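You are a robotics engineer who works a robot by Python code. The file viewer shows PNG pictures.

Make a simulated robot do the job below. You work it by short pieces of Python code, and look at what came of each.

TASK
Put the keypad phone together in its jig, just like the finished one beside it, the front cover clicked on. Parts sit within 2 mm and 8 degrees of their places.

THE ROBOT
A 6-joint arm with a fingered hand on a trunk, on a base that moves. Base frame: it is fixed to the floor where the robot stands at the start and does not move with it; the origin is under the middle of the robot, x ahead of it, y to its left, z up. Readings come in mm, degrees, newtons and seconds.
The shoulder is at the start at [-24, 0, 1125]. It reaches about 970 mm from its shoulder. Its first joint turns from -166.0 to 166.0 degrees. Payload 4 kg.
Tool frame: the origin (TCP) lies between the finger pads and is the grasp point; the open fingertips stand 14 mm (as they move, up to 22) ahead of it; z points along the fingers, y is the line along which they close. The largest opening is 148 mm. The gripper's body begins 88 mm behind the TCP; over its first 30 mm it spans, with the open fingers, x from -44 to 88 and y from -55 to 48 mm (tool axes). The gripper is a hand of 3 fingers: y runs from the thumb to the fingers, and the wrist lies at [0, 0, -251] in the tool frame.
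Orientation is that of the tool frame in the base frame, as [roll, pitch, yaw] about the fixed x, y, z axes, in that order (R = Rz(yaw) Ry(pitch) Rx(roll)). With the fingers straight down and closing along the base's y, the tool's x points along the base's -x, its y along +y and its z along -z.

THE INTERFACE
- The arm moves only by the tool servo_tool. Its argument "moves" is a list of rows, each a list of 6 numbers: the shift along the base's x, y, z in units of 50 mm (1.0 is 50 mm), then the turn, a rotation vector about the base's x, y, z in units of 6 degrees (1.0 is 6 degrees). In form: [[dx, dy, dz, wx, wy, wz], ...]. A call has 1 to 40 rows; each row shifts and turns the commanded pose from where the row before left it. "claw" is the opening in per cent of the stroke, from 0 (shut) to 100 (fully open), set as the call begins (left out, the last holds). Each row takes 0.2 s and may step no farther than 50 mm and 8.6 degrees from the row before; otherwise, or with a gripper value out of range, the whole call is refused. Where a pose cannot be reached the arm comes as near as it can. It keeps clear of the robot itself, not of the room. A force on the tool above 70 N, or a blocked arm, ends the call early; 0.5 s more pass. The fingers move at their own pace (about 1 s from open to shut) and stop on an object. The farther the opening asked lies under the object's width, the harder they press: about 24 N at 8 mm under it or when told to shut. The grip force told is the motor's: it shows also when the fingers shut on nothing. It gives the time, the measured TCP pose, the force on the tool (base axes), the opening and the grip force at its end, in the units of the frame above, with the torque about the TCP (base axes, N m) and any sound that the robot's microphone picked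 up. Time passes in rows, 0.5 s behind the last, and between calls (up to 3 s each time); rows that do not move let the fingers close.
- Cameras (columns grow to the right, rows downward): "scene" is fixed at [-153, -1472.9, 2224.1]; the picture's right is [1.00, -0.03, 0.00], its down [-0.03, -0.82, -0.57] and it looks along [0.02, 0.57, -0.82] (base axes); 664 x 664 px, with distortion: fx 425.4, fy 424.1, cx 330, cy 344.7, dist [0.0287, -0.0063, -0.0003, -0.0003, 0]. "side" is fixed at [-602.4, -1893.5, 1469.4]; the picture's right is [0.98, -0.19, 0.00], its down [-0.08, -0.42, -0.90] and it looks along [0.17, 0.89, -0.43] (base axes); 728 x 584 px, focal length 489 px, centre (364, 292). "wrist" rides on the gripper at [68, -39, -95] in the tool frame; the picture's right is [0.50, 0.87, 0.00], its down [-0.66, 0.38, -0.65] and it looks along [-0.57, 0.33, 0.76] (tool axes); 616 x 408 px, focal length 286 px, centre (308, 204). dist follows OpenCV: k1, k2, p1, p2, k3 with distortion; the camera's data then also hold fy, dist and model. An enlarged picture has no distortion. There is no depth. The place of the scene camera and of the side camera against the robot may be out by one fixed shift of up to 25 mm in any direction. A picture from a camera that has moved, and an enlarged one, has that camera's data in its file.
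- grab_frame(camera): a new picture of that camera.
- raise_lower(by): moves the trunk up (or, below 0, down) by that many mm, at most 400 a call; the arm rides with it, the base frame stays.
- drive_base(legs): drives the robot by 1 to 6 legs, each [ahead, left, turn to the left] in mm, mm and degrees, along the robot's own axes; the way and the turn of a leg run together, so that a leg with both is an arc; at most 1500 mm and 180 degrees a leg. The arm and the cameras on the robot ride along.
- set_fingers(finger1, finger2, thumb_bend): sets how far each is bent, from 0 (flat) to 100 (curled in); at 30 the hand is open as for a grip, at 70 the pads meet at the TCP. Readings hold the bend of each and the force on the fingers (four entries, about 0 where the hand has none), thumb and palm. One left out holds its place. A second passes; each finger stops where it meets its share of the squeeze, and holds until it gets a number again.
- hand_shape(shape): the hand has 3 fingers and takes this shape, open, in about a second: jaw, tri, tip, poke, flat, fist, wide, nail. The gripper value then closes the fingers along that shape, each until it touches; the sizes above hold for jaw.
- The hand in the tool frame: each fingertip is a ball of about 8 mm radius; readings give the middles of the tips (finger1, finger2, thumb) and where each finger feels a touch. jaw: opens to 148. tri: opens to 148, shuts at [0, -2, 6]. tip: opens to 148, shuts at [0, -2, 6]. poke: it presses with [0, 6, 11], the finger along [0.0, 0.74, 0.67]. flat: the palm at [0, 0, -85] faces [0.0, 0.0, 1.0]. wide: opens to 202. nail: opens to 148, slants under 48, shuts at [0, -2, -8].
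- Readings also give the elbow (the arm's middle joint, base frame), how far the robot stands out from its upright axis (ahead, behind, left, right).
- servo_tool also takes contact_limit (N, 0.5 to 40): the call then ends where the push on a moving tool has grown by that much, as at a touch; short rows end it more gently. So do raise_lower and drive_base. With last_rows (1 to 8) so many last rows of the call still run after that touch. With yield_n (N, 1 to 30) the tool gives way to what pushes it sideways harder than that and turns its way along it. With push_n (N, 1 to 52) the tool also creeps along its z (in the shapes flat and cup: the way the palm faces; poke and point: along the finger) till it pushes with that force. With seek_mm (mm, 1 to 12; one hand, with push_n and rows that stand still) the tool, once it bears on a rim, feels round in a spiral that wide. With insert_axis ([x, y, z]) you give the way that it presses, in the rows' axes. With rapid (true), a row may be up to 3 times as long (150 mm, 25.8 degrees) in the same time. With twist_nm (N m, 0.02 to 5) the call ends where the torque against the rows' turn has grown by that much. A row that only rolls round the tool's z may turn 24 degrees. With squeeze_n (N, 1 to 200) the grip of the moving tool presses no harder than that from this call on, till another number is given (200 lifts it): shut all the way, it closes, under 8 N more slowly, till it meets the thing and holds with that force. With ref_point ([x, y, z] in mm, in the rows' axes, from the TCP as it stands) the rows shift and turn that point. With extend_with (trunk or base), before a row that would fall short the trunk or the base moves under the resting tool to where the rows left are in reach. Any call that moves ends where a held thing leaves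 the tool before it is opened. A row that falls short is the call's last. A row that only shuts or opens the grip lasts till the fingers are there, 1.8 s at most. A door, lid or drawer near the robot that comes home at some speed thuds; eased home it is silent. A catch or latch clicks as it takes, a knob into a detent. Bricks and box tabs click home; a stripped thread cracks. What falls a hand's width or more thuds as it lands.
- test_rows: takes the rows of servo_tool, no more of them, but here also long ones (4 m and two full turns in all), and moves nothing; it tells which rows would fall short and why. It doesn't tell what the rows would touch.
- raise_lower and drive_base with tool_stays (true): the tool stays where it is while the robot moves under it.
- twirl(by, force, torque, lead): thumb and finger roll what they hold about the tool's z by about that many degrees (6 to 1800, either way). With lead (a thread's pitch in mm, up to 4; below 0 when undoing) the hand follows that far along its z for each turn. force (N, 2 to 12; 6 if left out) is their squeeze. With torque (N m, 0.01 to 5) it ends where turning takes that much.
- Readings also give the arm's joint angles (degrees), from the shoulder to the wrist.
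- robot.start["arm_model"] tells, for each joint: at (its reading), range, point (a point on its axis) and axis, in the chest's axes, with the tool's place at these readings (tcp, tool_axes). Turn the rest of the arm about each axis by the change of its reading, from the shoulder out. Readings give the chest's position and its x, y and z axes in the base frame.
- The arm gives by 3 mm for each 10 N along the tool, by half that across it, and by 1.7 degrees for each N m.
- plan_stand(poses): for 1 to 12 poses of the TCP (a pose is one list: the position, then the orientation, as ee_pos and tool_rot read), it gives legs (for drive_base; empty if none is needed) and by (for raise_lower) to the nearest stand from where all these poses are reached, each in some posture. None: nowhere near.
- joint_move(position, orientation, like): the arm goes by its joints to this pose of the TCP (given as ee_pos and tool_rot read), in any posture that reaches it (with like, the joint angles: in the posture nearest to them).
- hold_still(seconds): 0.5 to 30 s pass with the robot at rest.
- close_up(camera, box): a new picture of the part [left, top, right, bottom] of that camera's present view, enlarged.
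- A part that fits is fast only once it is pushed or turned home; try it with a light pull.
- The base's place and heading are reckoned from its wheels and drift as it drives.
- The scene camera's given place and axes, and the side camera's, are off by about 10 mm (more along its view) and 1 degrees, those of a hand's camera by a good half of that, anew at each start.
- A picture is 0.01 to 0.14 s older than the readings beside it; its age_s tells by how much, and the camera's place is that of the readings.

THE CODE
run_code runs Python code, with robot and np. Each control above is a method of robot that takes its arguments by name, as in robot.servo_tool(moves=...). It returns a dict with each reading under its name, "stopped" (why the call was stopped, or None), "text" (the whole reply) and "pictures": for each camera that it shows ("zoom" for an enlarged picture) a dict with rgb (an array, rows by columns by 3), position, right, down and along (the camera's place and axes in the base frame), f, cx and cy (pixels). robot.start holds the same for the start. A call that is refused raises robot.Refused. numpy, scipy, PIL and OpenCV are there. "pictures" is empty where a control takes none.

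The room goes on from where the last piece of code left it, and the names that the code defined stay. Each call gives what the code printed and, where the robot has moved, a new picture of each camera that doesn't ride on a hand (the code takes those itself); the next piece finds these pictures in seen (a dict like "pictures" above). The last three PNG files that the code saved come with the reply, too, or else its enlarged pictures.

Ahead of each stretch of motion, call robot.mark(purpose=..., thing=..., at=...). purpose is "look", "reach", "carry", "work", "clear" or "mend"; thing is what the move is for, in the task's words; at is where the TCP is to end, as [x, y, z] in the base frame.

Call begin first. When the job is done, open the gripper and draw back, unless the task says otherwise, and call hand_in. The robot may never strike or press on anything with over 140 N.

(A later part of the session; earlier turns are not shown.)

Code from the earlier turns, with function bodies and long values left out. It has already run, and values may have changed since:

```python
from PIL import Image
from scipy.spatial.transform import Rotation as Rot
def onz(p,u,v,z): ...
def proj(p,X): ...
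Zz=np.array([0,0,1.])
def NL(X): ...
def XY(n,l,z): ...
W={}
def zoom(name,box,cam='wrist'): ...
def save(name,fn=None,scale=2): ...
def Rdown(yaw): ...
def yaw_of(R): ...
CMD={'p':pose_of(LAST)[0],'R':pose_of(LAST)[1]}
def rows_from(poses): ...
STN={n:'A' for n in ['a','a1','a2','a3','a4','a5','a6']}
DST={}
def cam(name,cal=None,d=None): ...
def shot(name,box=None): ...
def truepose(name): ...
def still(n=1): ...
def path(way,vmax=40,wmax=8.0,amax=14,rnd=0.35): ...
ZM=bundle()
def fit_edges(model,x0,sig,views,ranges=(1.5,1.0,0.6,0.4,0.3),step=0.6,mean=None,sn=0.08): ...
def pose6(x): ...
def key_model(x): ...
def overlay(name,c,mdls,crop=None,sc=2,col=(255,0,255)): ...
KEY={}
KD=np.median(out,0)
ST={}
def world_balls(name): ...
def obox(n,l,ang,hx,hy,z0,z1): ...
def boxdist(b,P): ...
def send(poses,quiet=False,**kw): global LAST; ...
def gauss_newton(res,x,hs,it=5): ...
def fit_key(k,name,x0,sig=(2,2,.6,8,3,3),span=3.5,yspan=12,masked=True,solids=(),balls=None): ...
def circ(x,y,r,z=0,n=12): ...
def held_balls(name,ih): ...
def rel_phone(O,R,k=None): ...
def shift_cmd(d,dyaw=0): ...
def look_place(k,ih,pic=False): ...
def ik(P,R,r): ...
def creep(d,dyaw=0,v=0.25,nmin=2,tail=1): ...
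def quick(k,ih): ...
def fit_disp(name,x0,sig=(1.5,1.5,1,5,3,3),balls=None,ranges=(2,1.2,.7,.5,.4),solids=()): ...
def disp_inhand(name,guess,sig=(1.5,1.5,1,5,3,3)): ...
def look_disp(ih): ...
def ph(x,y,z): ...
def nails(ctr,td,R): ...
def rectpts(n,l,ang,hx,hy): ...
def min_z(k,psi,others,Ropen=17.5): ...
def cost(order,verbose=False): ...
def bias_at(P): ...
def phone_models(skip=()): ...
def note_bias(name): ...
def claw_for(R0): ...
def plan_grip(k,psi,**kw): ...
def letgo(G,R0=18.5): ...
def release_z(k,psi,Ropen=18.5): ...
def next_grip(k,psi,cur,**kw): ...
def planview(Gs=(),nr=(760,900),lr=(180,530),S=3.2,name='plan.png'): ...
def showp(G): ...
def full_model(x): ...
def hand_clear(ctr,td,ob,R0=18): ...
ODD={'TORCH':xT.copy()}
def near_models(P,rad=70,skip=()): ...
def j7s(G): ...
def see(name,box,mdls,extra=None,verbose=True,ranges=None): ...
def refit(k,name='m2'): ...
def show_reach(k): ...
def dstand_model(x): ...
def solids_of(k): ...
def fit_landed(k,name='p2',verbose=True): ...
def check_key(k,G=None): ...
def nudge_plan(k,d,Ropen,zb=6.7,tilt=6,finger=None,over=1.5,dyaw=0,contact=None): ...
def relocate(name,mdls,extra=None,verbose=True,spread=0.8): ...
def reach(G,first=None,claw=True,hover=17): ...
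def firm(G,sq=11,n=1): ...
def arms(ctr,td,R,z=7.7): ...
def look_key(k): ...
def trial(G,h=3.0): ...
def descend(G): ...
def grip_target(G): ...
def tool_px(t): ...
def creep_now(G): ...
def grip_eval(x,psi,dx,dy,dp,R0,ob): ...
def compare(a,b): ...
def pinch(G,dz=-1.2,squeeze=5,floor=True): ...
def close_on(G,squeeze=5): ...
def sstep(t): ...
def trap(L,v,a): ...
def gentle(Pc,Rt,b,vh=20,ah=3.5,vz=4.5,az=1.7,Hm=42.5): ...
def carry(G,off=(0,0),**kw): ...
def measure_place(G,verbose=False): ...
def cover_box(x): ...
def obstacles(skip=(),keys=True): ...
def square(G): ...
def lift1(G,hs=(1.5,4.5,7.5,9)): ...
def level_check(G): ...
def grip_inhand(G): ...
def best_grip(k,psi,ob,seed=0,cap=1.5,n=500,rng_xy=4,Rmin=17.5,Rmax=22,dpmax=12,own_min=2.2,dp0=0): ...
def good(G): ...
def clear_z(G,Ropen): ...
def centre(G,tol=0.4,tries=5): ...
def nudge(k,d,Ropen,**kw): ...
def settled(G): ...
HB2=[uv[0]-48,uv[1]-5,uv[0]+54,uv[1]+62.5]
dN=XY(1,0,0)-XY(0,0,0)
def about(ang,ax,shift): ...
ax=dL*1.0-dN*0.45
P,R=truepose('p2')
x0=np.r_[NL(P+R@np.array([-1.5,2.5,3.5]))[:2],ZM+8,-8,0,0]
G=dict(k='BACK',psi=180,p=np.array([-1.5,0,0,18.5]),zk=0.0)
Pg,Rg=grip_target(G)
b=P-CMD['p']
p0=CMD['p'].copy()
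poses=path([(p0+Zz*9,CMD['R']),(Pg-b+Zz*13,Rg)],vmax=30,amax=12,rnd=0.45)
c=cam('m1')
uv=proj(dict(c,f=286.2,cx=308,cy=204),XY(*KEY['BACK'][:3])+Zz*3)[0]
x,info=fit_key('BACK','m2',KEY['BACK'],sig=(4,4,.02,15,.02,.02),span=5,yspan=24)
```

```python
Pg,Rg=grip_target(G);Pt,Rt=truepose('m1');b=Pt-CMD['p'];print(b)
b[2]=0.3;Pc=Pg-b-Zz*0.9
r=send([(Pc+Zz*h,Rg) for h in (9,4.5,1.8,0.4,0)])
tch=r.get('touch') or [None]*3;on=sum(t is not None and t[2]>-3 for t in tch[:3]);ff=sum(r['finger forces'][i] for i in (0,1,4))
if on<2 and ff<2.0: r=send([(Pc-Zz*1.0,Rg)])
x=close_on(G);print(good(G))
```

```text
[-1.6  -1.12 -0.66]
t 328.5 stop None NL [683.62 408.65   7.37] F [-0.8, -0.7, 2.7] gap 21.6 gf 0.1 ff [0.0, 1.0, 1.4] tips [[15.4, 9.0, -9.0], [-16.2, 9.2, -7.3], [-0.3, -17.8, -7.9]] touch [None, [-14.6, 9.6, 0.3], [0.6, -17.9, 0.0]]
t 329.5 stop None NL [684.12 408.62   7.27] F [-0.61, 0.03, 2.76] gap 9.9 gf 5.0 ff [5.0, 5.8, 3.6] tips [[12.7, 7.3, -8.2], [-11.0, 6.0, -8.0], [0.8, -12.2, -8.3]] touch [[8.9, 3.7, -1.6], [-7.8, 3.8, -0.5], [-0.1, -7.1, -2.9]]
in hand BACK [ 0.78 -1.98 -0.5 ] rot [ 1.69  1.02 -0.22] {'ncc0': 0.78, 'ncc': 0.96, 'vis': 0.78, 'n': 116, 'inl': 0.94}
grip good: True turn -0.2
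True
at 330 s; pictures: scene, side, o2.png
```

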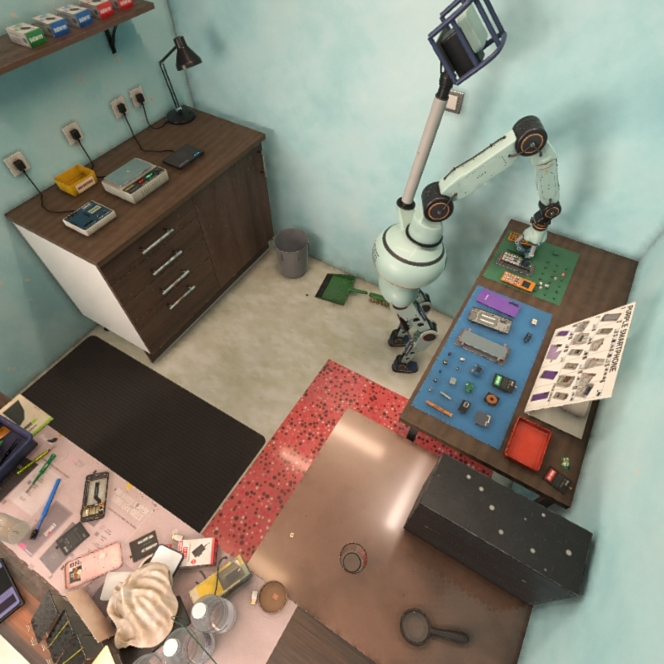

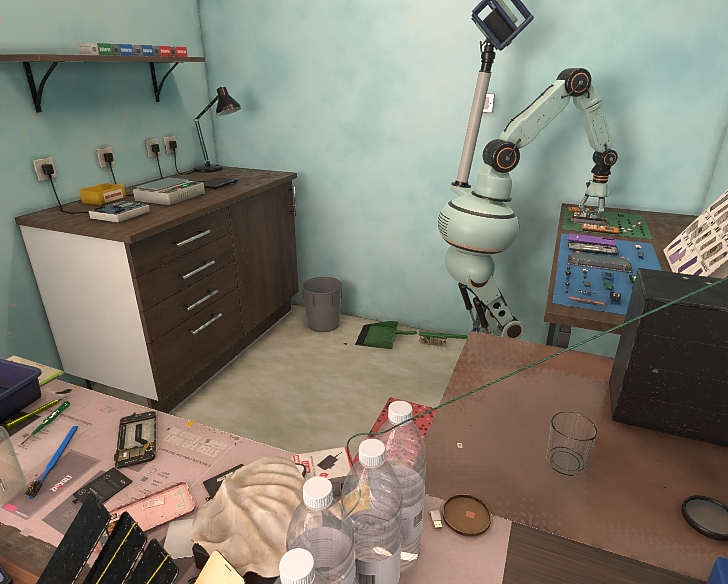

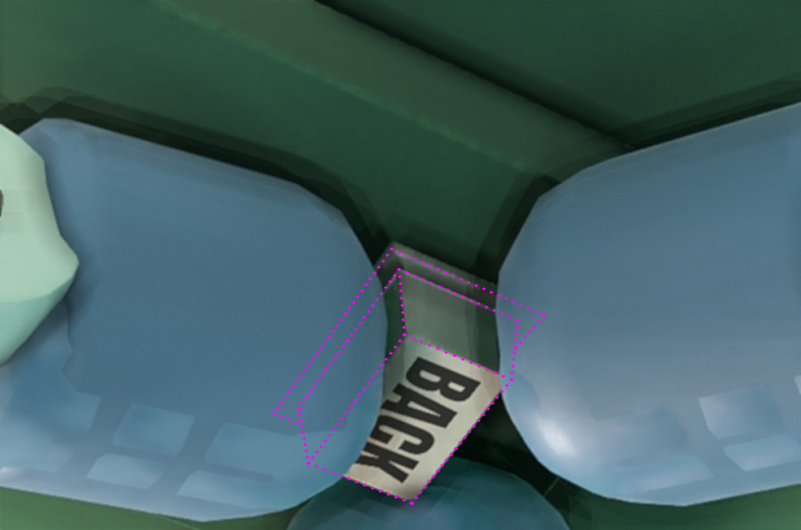

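```python
ok=lift1(G);print('lift',ok,settled(G))
if ok or settled(G):
    m=carry(G)
    if m is not None:
        print('centred',centre(G,tol=0.35));showp(G)
```

```text
t 330.6 stop None NL [683.55 410.04  14.67] F [0.6, 0.1, -0.4] gap 10.0 gf 5.0 ff [4.1, 4.3, 3.7] tips [[12.7, 7.3, -8.2], [-11.0, 6.0, -8.0], [0.8, -12.2, -8.3]] touch [[8.4, 2.7, -1.1], [-7.5, 2.7, -0.8], [0.0, -7.2, -1.7]]
in hand BACK [ 0.74 -2.16 -0.5 ] rot [ 1.69 -0.1  -0.16] {'ncc0': 0.79, 'ncc': 0.97, 'vis': 0.79, 'n': 116, 'inl': 0.89}
   apparent shift [-0.04 -0.19  0.  ]
lift True True
rows 16 release z 5.2
t 334.1 stop None NL [674.77 297.62  33.27] F [0.2, 0.1, 0.1] gap 10.0 gf 5.0 ff [4.1, 4.1, 3.6] tips [[12.7, 7.3, -8.2], [-11.0, 6.0, -8.0], [0.1, -13.4, -7.7]] touch [[8.2, 3.4, -0.5], [-7.1, 3.2, -1.4], [-0.1, -6.7, -1.5]]
loc p1 n 493 inl 0.63 d [-1.51  1.6   0.02 -0.14 -0.06  0.18] | true-cmd [-2.33  0.09 -0.25]
  key vs pocket [-0.27 -0.34  5.36  0.73  2.58  0.27] | in hand [ 0.28 -1.86  0.01] ncc 0.98 loc 493 0.63 | ff [4.1, 4.1, 3.6] Fz 0.1 tz 5.4
centred True
at 334 s; pictures: scene, side, o3.png, o2.png
```

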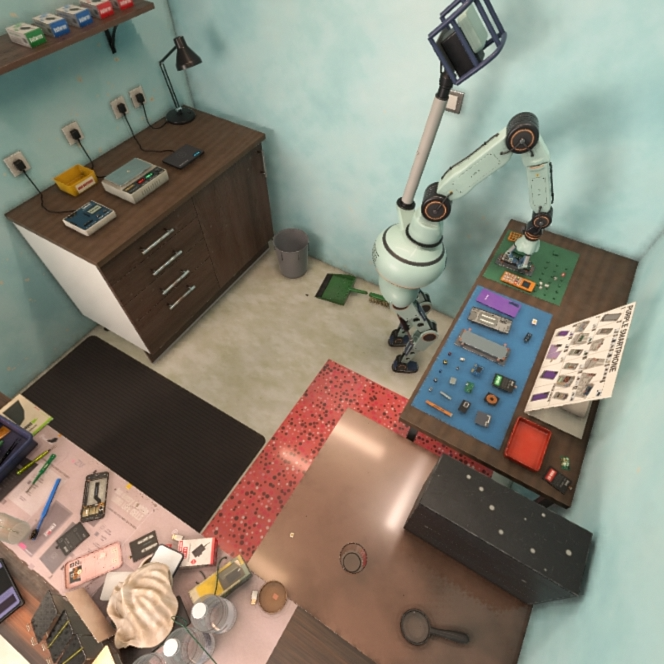

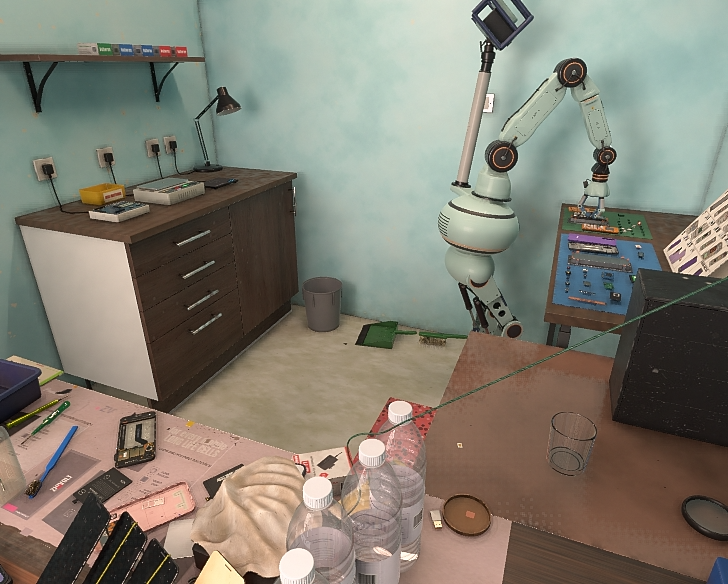

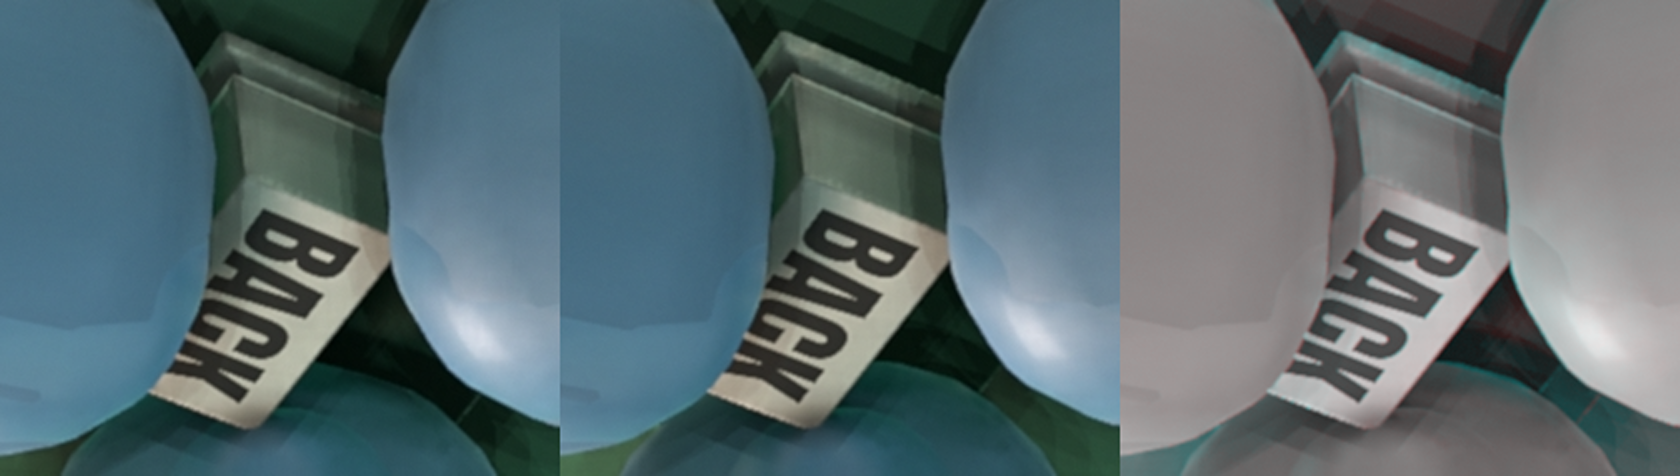

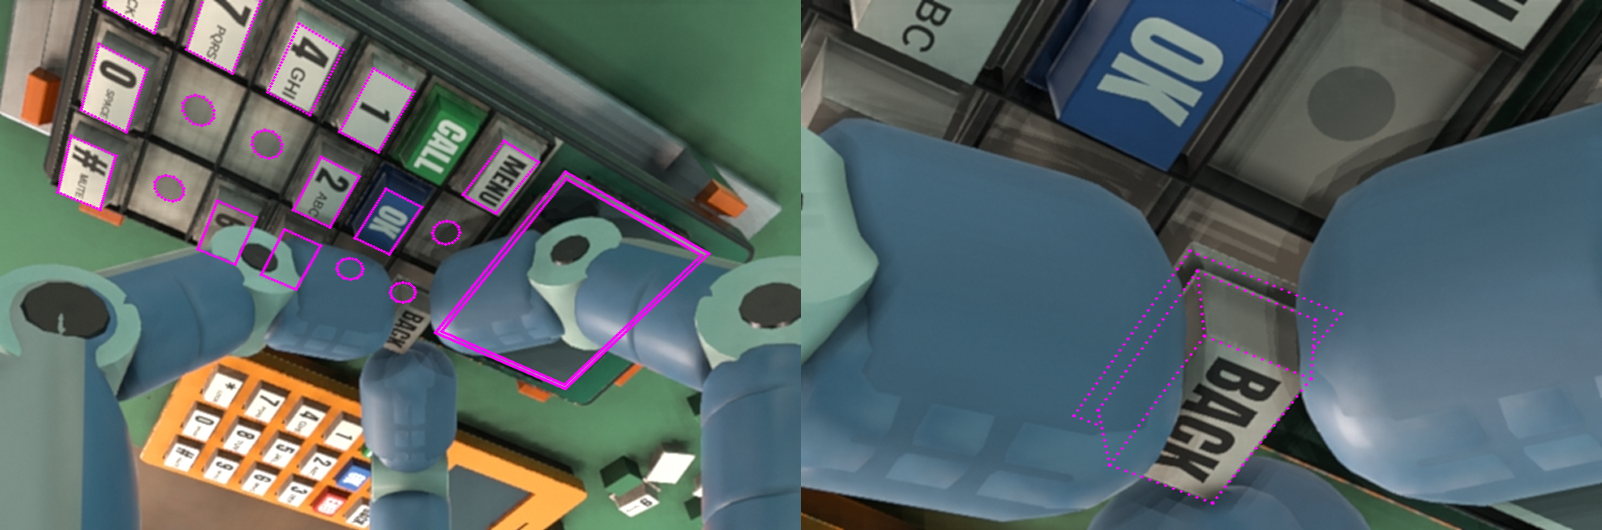

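```python
print(letgo(G,16.5))
```

```text
t 334.9 stop None NL [674.6  297.51  33.37] F [0.21, -0.15, 0.39] gap 16.8 gf 0.0 ff [0.0, 0.2, 0.0] tips [[15.3, 8.6, -8.2], [-13.4, 7.9, -8.4], [-0.1, -16.2, -8.4]] touch None
LANDED BACK free fit [-0.35  0.77  0.83  1.85 -0.11  1.74] final [ 0.01  0.1   0.02  0.9  -0.22  1.47] {'ncc0': 0.82, 'ncc': 0.99, 'vis': 1.0, 'n': 244, 'inl': 0.85} OK
True
at 335 s; pictures: scene, side, o3.png
```

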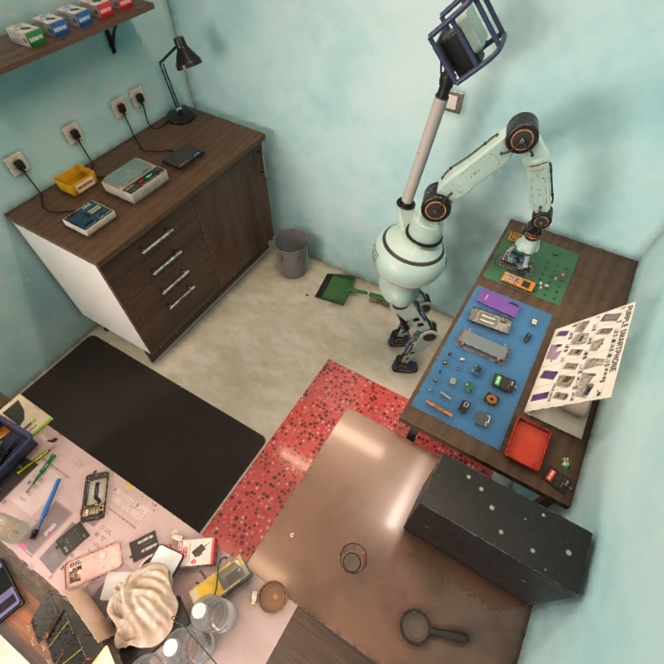

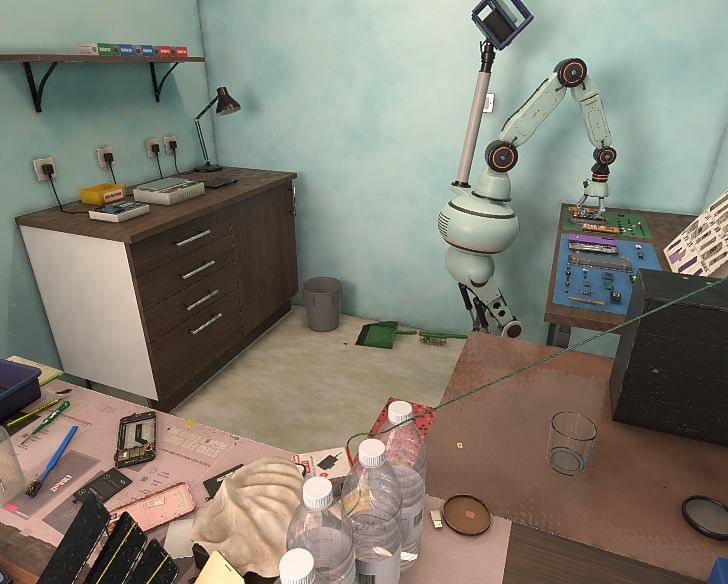

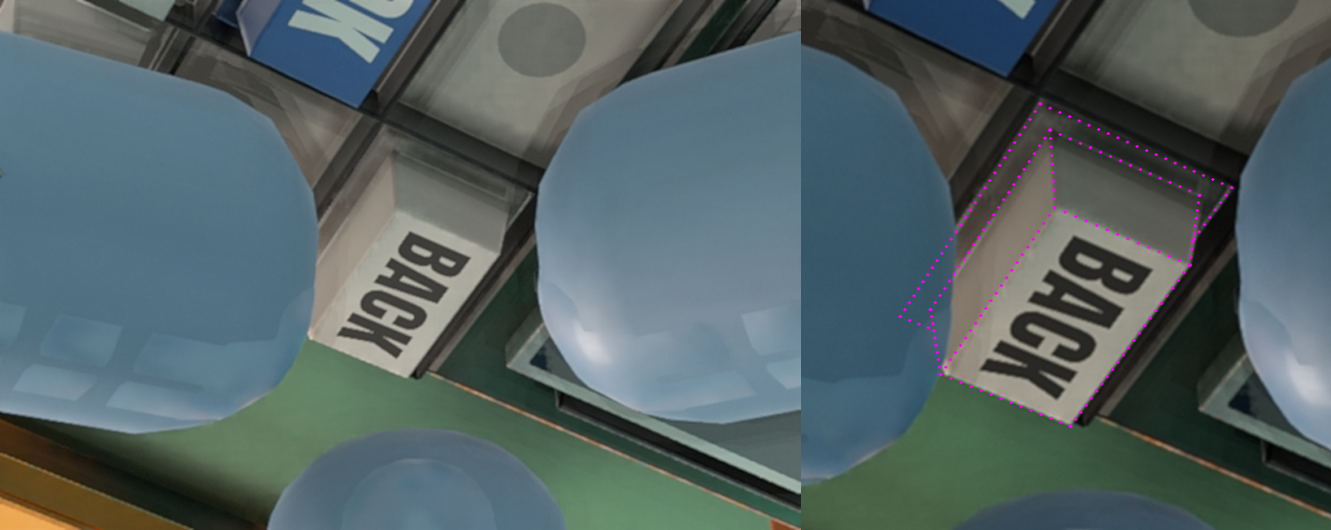

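```python
Rw=Rdown(57)
print('thumb dir',NL(XY(0,0,0)+Rw@[0,-1,0])[:2])
Ph=XY(925,348,ZM+46)
p0=CMD['p'].copy()
poses=path([(p0+Zz*16,CMD['R']),(Ph-bias_at(Ph),Rw)],vmax=45,amax=15)
t=robot.test_rows(moves=rows_from(poses));print(t['text'][:400])
low=rows_from(poses+[(XY(960,355,ZM+17),Rw)]);print(robot.test_rows(moves=low)['text'][:300])
```

```text
thumb dir [-1.  0.]
every row is in reach
fingertips at the last pose, as now bent (base frame): [[980.0, -206.0, 906.0], [963.0, -230.0, 906.0], [951.0, -205.0, 906.0]]
every row is in reach
fingertips at the last pose, as now bent (base frame): [[1012.0, -219.0, 877.0], [995.0, -243.0, 877.0], [982.0, -218.0, 877.0]]
at 335 s; pictures: scene, side
```

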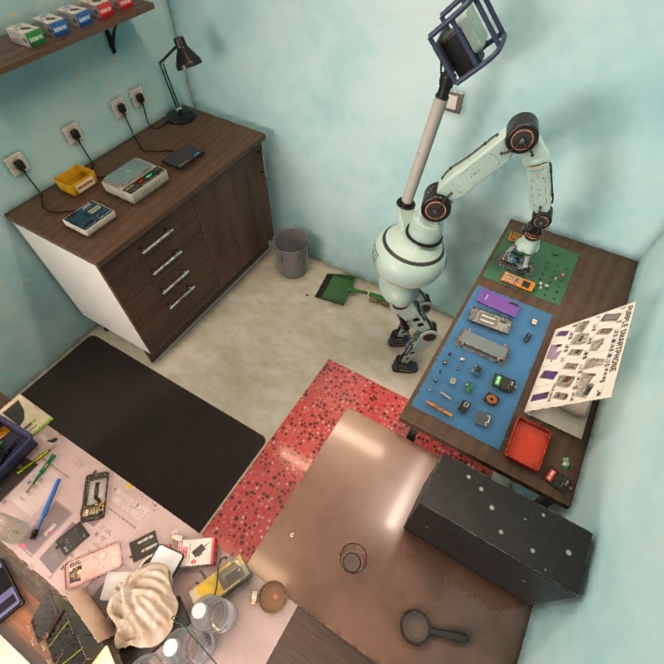

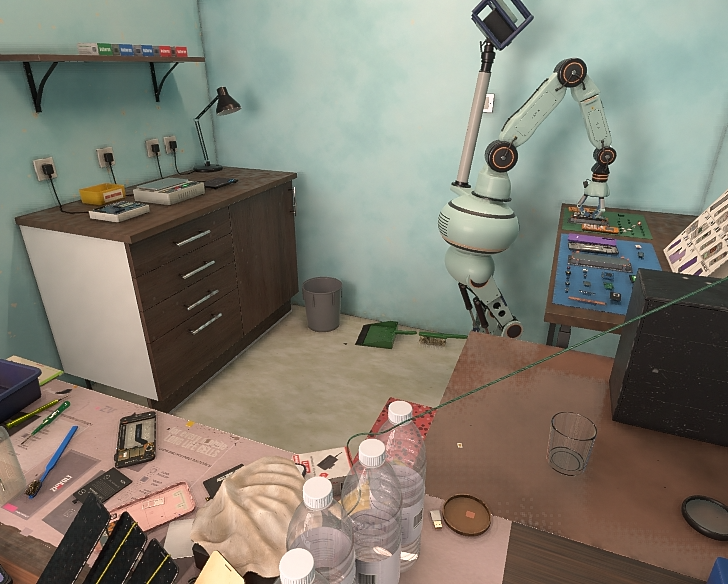

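```python
Ph=XY(938,350,ZM+46)
robot.mark(purpose='reach',thing='key END, leaning on its stand',at=Ph.tolist())
p0=CMD['p'].copy()
poses=path([(p0+Zz*16,CMD['R']),(Ph-bias_at(Ph),Rw)],vmax=45,amax=15)
r=send(poses)
r=robot.set_fingers(thumb_bend=39);LAST=r;print(r['text'][:900])
shot('w1');save('w1',scale=2)
zoom('s1',[610,175,680,235],cam='side');save('s1',scale=1.3)
```

```text
t 337.3 stop None NL [936.33 351.11  44.67] F [0.2, -0.2, -0.3] gap 17.1 gf 0.0 ff [0.0, 0.0, 0.0] tips [[15.3, 8.6, -8.2], [-13.4, 7.9, -8.4], [0.5, -17.1, -8.1]] touch None
t: 338.5
ee_pos: [975.8, -217.6, 896.7]
tool_rot: [179.9, -0.3, 56.8]
contact_force: [-0.6, -0.1, -0.3]
mean force: [-0.11, -0.02, -0.22]
moment: [-0.01, -0.01, 0.01]
finger_gap: 33.8
gripper_force: 0.0
shape: fingers
bend: [71.0, 71.0, 40.0]
finger forces: [0.0, 0.0, 0.0, 0.0, 0.1, 0.0]
fingertips: [[15.3, 8.6, -8.2], [-13.4, 7.9, -8.4], [-0.8, -36.9, 1.2]]
joint angles: [19.0, 53.6, 0.0, 57.0, 3.1, 62.0, 12.6]
elbow: [673.3, -109.4, 1272.3]
trunk travel left (down, up): [-275.0, 42.0]
robot x, y, heading: [371.2, -3.5, 0.0]
stands out: [677.0, 278.0, 357.0, 285.0]
chest position: [312.7, -1.4, 1129.2]
chest axes: [[0.9912, -0.0038, -0.1322], [0.0038, 1.0, 0.0], [0.1322, -0.0005, 0.9912]]
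at 338 s; pictures: scene, side, w1.png, s1.png
```

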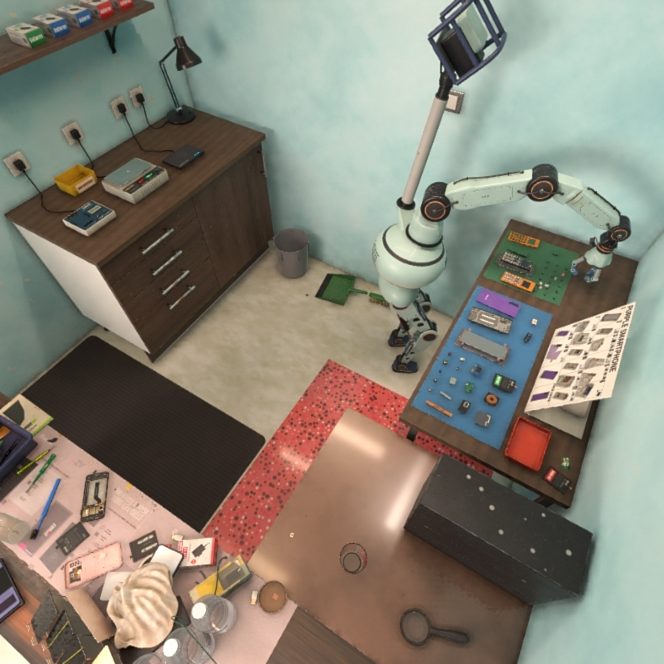

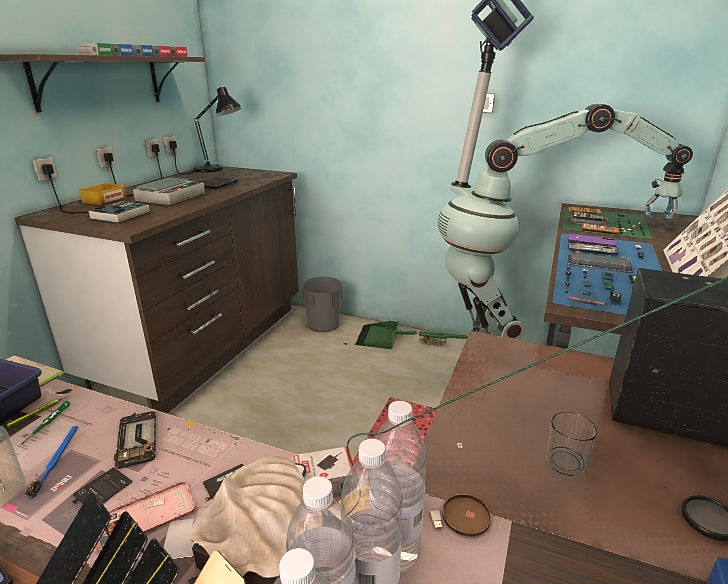

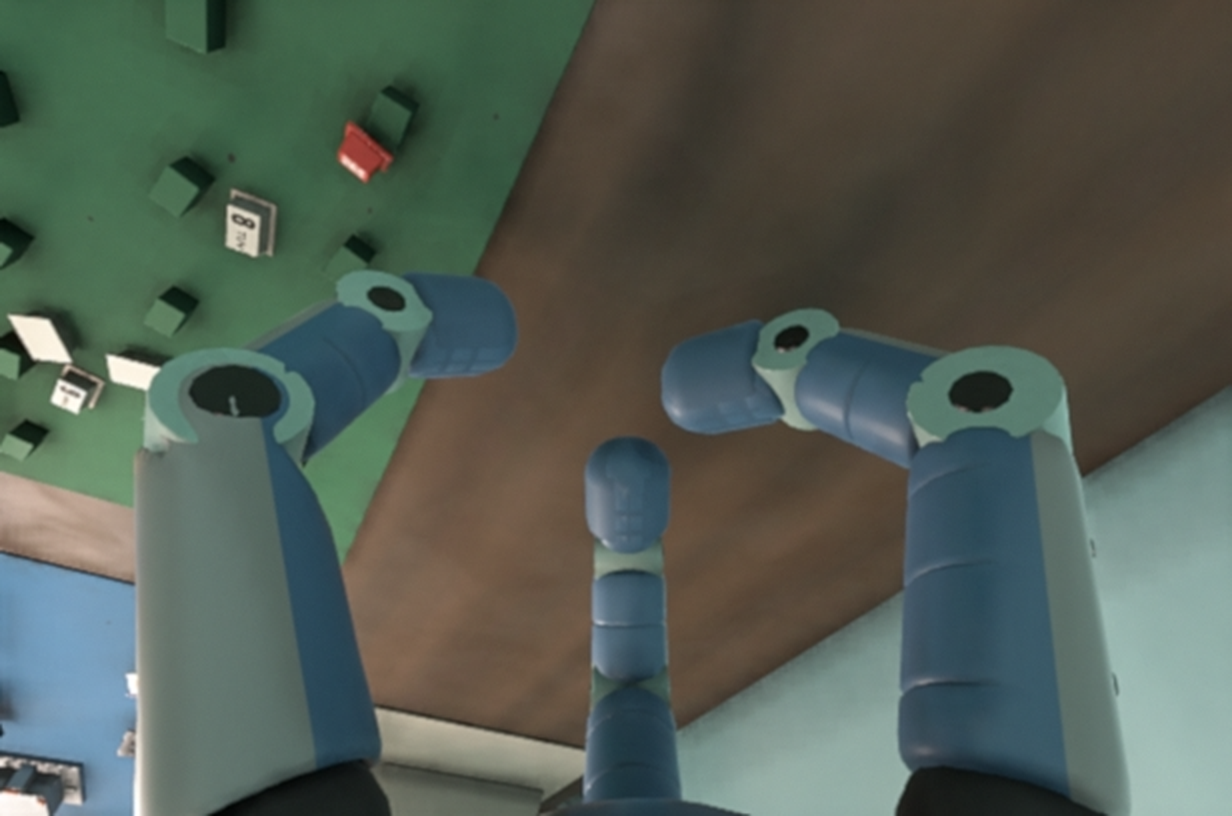

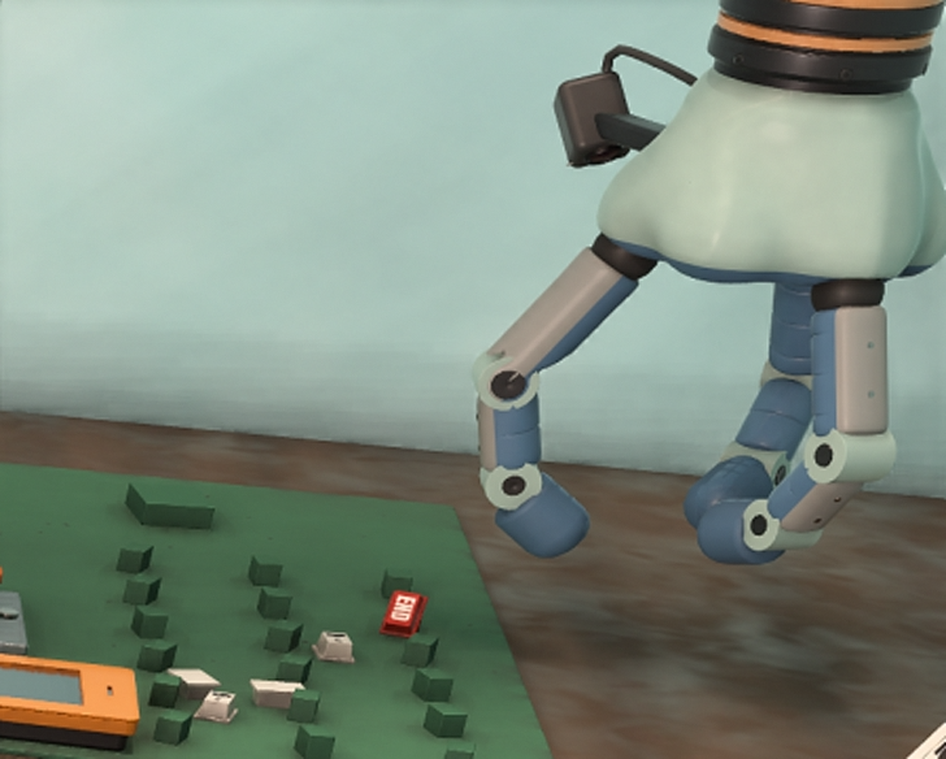

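```python
def lean(yaw,deg):
    R=Rdown(yaw);t=R@np.array([0,-1.,0]);return Rot.from_rotvec(np.cross(Zz,t)*np.radians(deg)).as_matrix()@R
Rw=lean(57,7);TIP=np.array([0,-82.,6])
print((Rw@TIP)[2],(Rw@np.array([71,41,6.]))[2])
def tipP(n,l,zb,R=None): 
    R=Rw if R is None else R
    return XY(n,l,ZM+zb+8)-R@TIP
Pg=tipP(877,352,24);print(NL(Pg)-[0,0,ZM])
print('poster corner',NL(onz(seen['scene'],558,325,ZM)))
poses=path([(Pg-bias_at(Pg),Rw)],vmax=12,amax=5);print(len(poses),robot.test_rows(moves=rows_from(poses))['text'][:200])
r=send(poses+still(0)+[poses[-1]],claw=100)
print(r['bend'],r['shape'])
shot('w1');save('w1',scale=2)
zoom('s1',[610,175,700,245],cam='side');save('s1',scale=1.3)
```

```text
-15.948563069070037 -0.9586338302368802
[957.66 352.    47.95]
poster corner [921.7   66.86 851.33]
4 every row is in reach
fingertips at the last pose, as now bent (base frame): [[1009.0, -220.0, 909.0], [992.0, -244.0, 909.0], [963.0, -208.0, 894.0]]
t 339.9 stop None NL [958.08 351.4   47.07] F [0.3, -0.8, -0.7] gap 146.9 gf 0.0 ff [0.1, 0.0, 0.0] tips [[70.9, 40.9, 5.7], [-70.7, 40.0, 6.4], [0.4, -81.9, 6.1]] touch None
[30.0, 30.0, 30.0] nail
at 340 s; pictures: scene, side, w1.png, s1.png
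```

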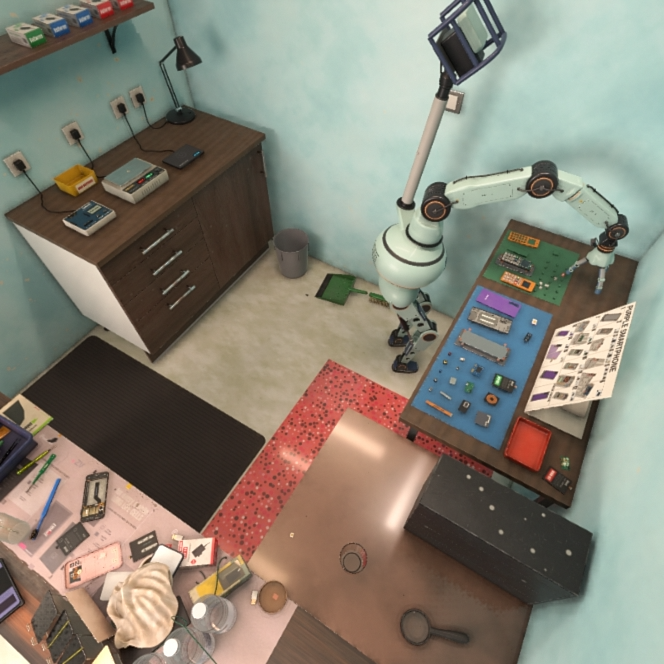

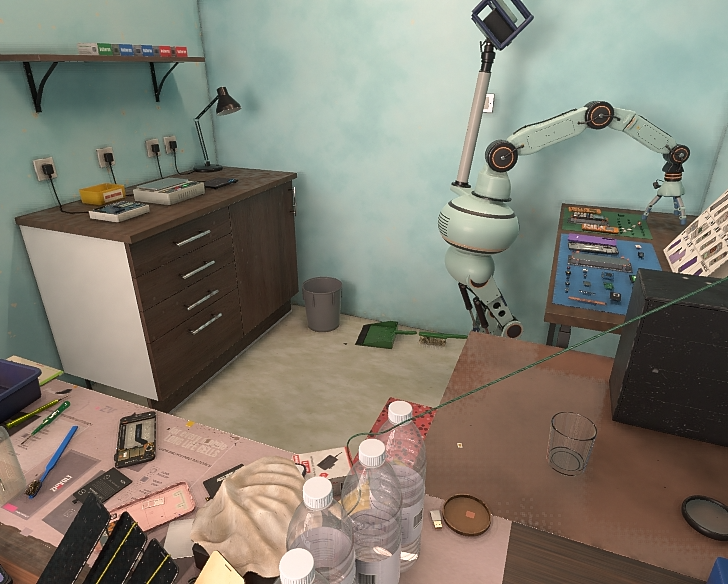

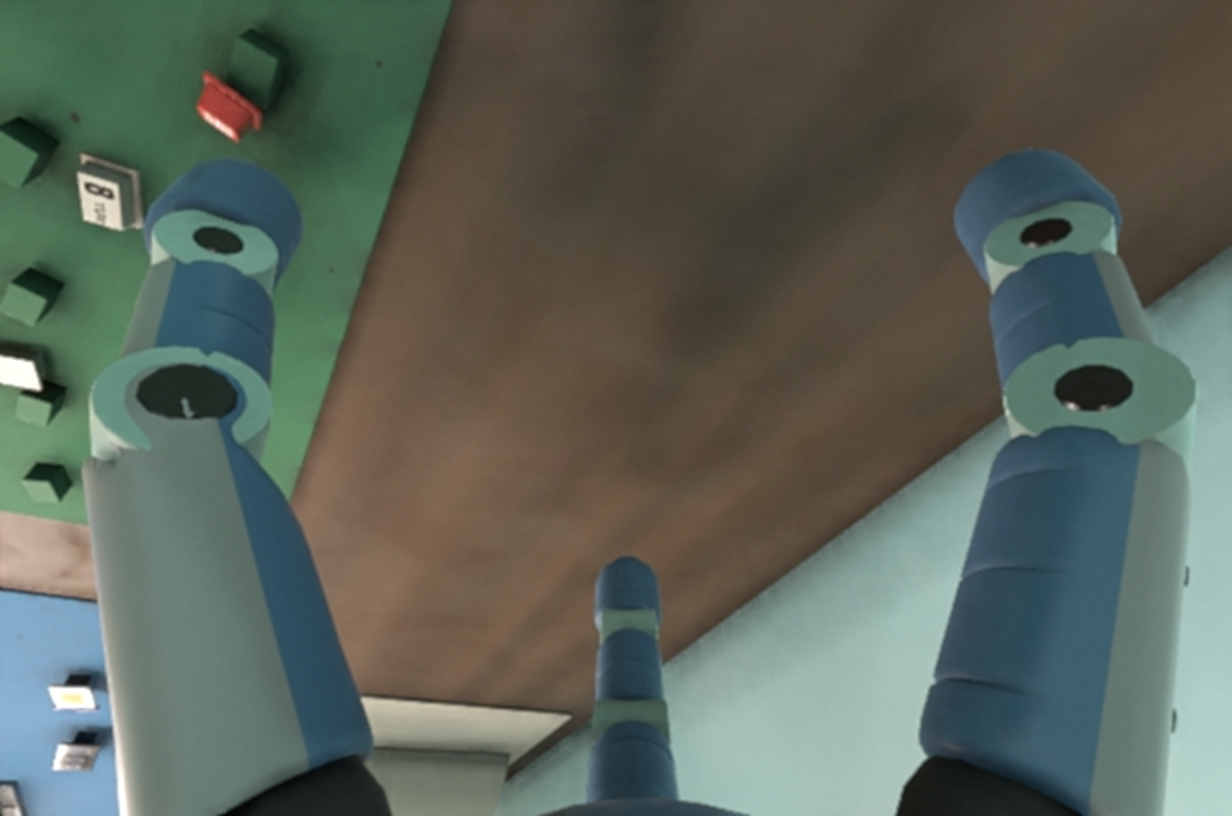

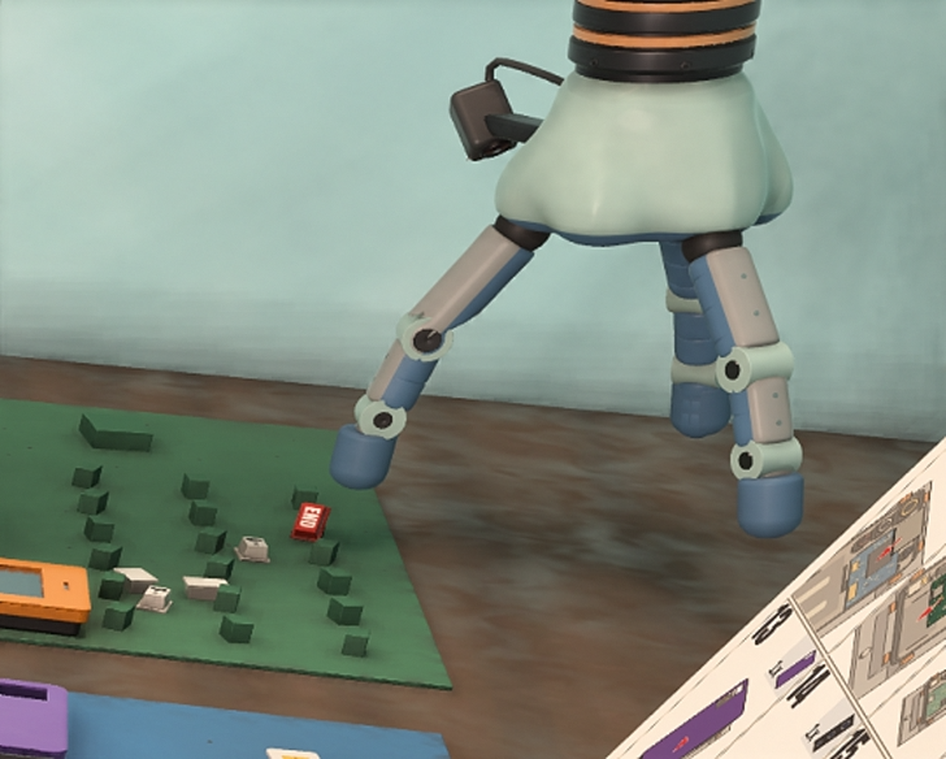

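```python
TB=[0,0,246,163]
li=see('t1',TB,near_models(XY(850,345,ZM),rad=80))
Image.fromarray(overlay('t1',cam('t1'),near_models(XY(850,345,ZM),rad=80)+[key_model(KEY['END'])],sc=2)).save('o1.png')
P,R=truepose('t1');print('tip',NL(P+R@TIP)-[0,0,ZM+8],'true-cmd of tip',(P+R@TIP)-(CMD['p']+CMD['R']@TIP))
```

```text
loc t1 n 47 inl 0.1 d [ 0.81  1.95 -1.07 -0.02  0.05 -0.13] | true-cmd [-0.66  1.05  0.24]
tip [876.85 353.1   24.16] true-cmd of tip [-0.85  0.86  0.55]
at 340 s; pictures: o1.png
```

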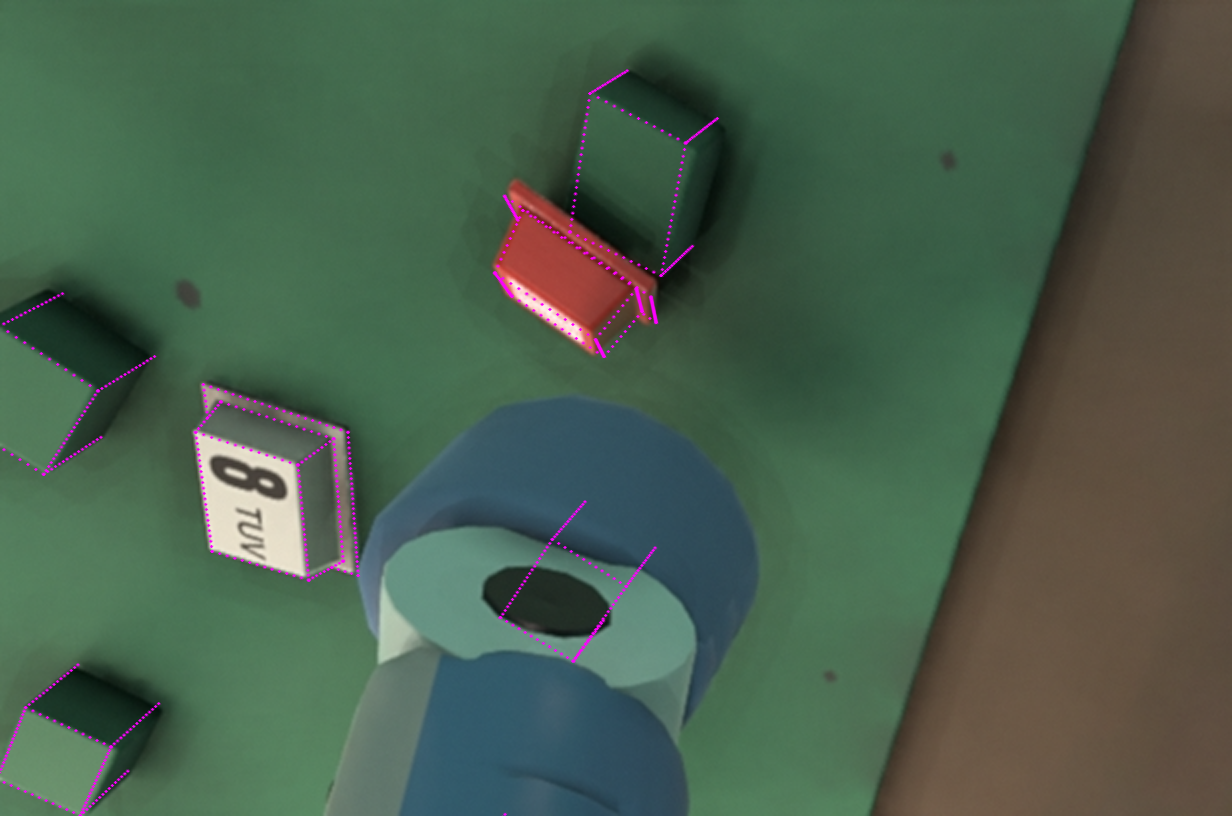

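```python
from scipy.spatial import ConvexHull
def key_cloud(x,step=0.4):
    d=KD;pts=[]
    for z,a,b in [(0,d[0],d[1]),(d[2],d[0],d[1])]+[(z,d[3]+(d[5]-d[3])*t,d[4]+(d[6]-d[4])*t) for t in np.linspace(0,1,14) for z in [d[2]+(d[7]-d[2])*t]]:
        xs=np.linspace(-a,a,int(2*a/step));ys=np.linspace(-b,b,int(2*b/step))
        pts+=[(u,s*b,z) for u in xs for s in(-1,1)]+[(s*a,v,z) for v in ys for s in(-1,1)]
    O,R=pose6(x);Pw=O+np.array(pts)@R.T;return np.array([NL(p) for p in Pw])-[0,0,ZM]
def stand_dist(c):
    return min((boxdist(obox(x[0],x[1],x[2],3.3,5.5,0,8),np.atleast_2d(c)).min(),k) for k,x in ST.items())
x,info=fit_edges(full_model,KEY['END'],[1,1,.5,5,5,5],[('t1',cam('t1'),world_balls('t1')[12:13])],ranges=(1,.7,.5,.3),step=.4);print(x,info)
cl=key_cloud(x);print(cl.min(0),cl.max(0))
for l in (352.5,353.5,354.5):
    ns=np.arange(885,860,-0.25);d=np.array([np.linalg.norm(cl-[n,l,8.8],axis=1).min() for n in ns]);i=np.argmax(d<7.8);j=np.linalg.norm(cl-[ns[i],l,8.8],axis=1).argmin()
    print(l,ns[i],cl[j].round(1),stand_dist([866,l,8.8]))
```

```text
[863.89 360.89 856.64 -16.52  53.82   0.09] {'n': 345, 'inl': 0.93, 'sd': array([0.05, 0.1 , 0.18, 0.13, 0.11, 0.13])}
[857.31 351.71  -0.77] [870.23 366.65  13.74]
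352.5 873.25 [866.  355.1   8.4] (np.float64(10.415882103128911), (2, 1))
353.5 873.75 [868.8 358.8   6.2] (np.float64(9.419345510599863), (2, 1))
354.5 874.75 [868.9 359.1   6.6] (np.float64(8.423583063111971), (2, 1))
at 340 s; pictures: none, as the robot has not moved
```

```python
def tip_bias(name='t1'):
    P,R=truepose(name);pc,Rc=W[name]['cmd'];return (P+R@TIP)-(pc+Rc@TIP)
TBI=tip_bias()
def tp(n,l,zb,R=None):
    R=Rw if R is None else R
    return tipP(n,l,zb,R)-TBI,R
def tiplook(name='t1',ctr=None,rad=75,skip=(),box=None):
    global TBI
    c=ctr if ctr is not None else CMD['p']+CMD['R']@TIP
    mdl=near_models(c,rad=rad,skip=skip)+[full_model(x) for k,x in ODD.items() if k not in skip and np.hypot(*(x[:2]-NL(c)[:2]))<rad]
    li=see(name,box or TB,mdl);P,R=truepose(name);b=tip_bias(name);print('tip',(NL(P+R@TIP)-[0,0,ZM+8]).round(2),'bias',b.round(2))
    TBI=0.5*TBI+0.5*b
    Image.fromarray(overlay(name,cam(name),mdl,sc=2)).save('o1.png');return li
def finger_balls(tips,r0=10.5):
    out=[]
    for i,t in enumerate(np.array(tips)):
        az=np.radians((30,150,-90)[i]);rad=np.array([np.cos(az),np.sin(az),0])
        if np.hypot(t[0],t[1])>70:
            out+=[(t,10.5),(t-Zz*8,11),(t-Zz*16-rad*2,11.5),(t-Zz*24-rad*4,11.5),(t-Zz*36-rad*8,11),(t-Zz*48-rad*13,12),(t-Zz*60-rad*20,12),(t-Zz*72-rad*27,12)];continue
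        nail=t[2]<-2
        j=t+(rad*21.5-Zz*8 if nail else (rad*12-Zz*19.5 if i==2 else rad*18-Zz*14.5))
        out+=[(t,r0),(0.66*t+0.34*j,r0+.5),(0.33*t+0.67*j,11.5),(j,12),(j+rad*7-Zz*13,12),(j+rad*14-Zz*27,13)]
    return out
robot.mark(purpose='work',thing='key END, pushed off its stand to lie flat',at=tipP(864,353.3,1).tolist())
poses=[tp(878,353.3,z) for z in (19,11,4.5,1.6)]+[tp(n,353.3,1.0) for n in (876.5,874,872,870,868,866,864.5)]
r=send(poses)
shot('w1',TB);save('w1',scale=2)
zoom('s1',[622,205,662,235],cam='side');save('s1',scale=1.3)
```

```text
t 342.6 stop None NL [945.22 352.11  24.47] F [-0.3, 0.2, 1.0] gap 147.1 gf 0.0 ff [0.0, 0.1, 0.0] tips [[70.9, 40.9, 5.7], [-70.7, 40.0, 6.4], [0.4, -81.9, 6.1]] touch None
at 343 s; pictures: scene, side, w1.png, s1.png
```

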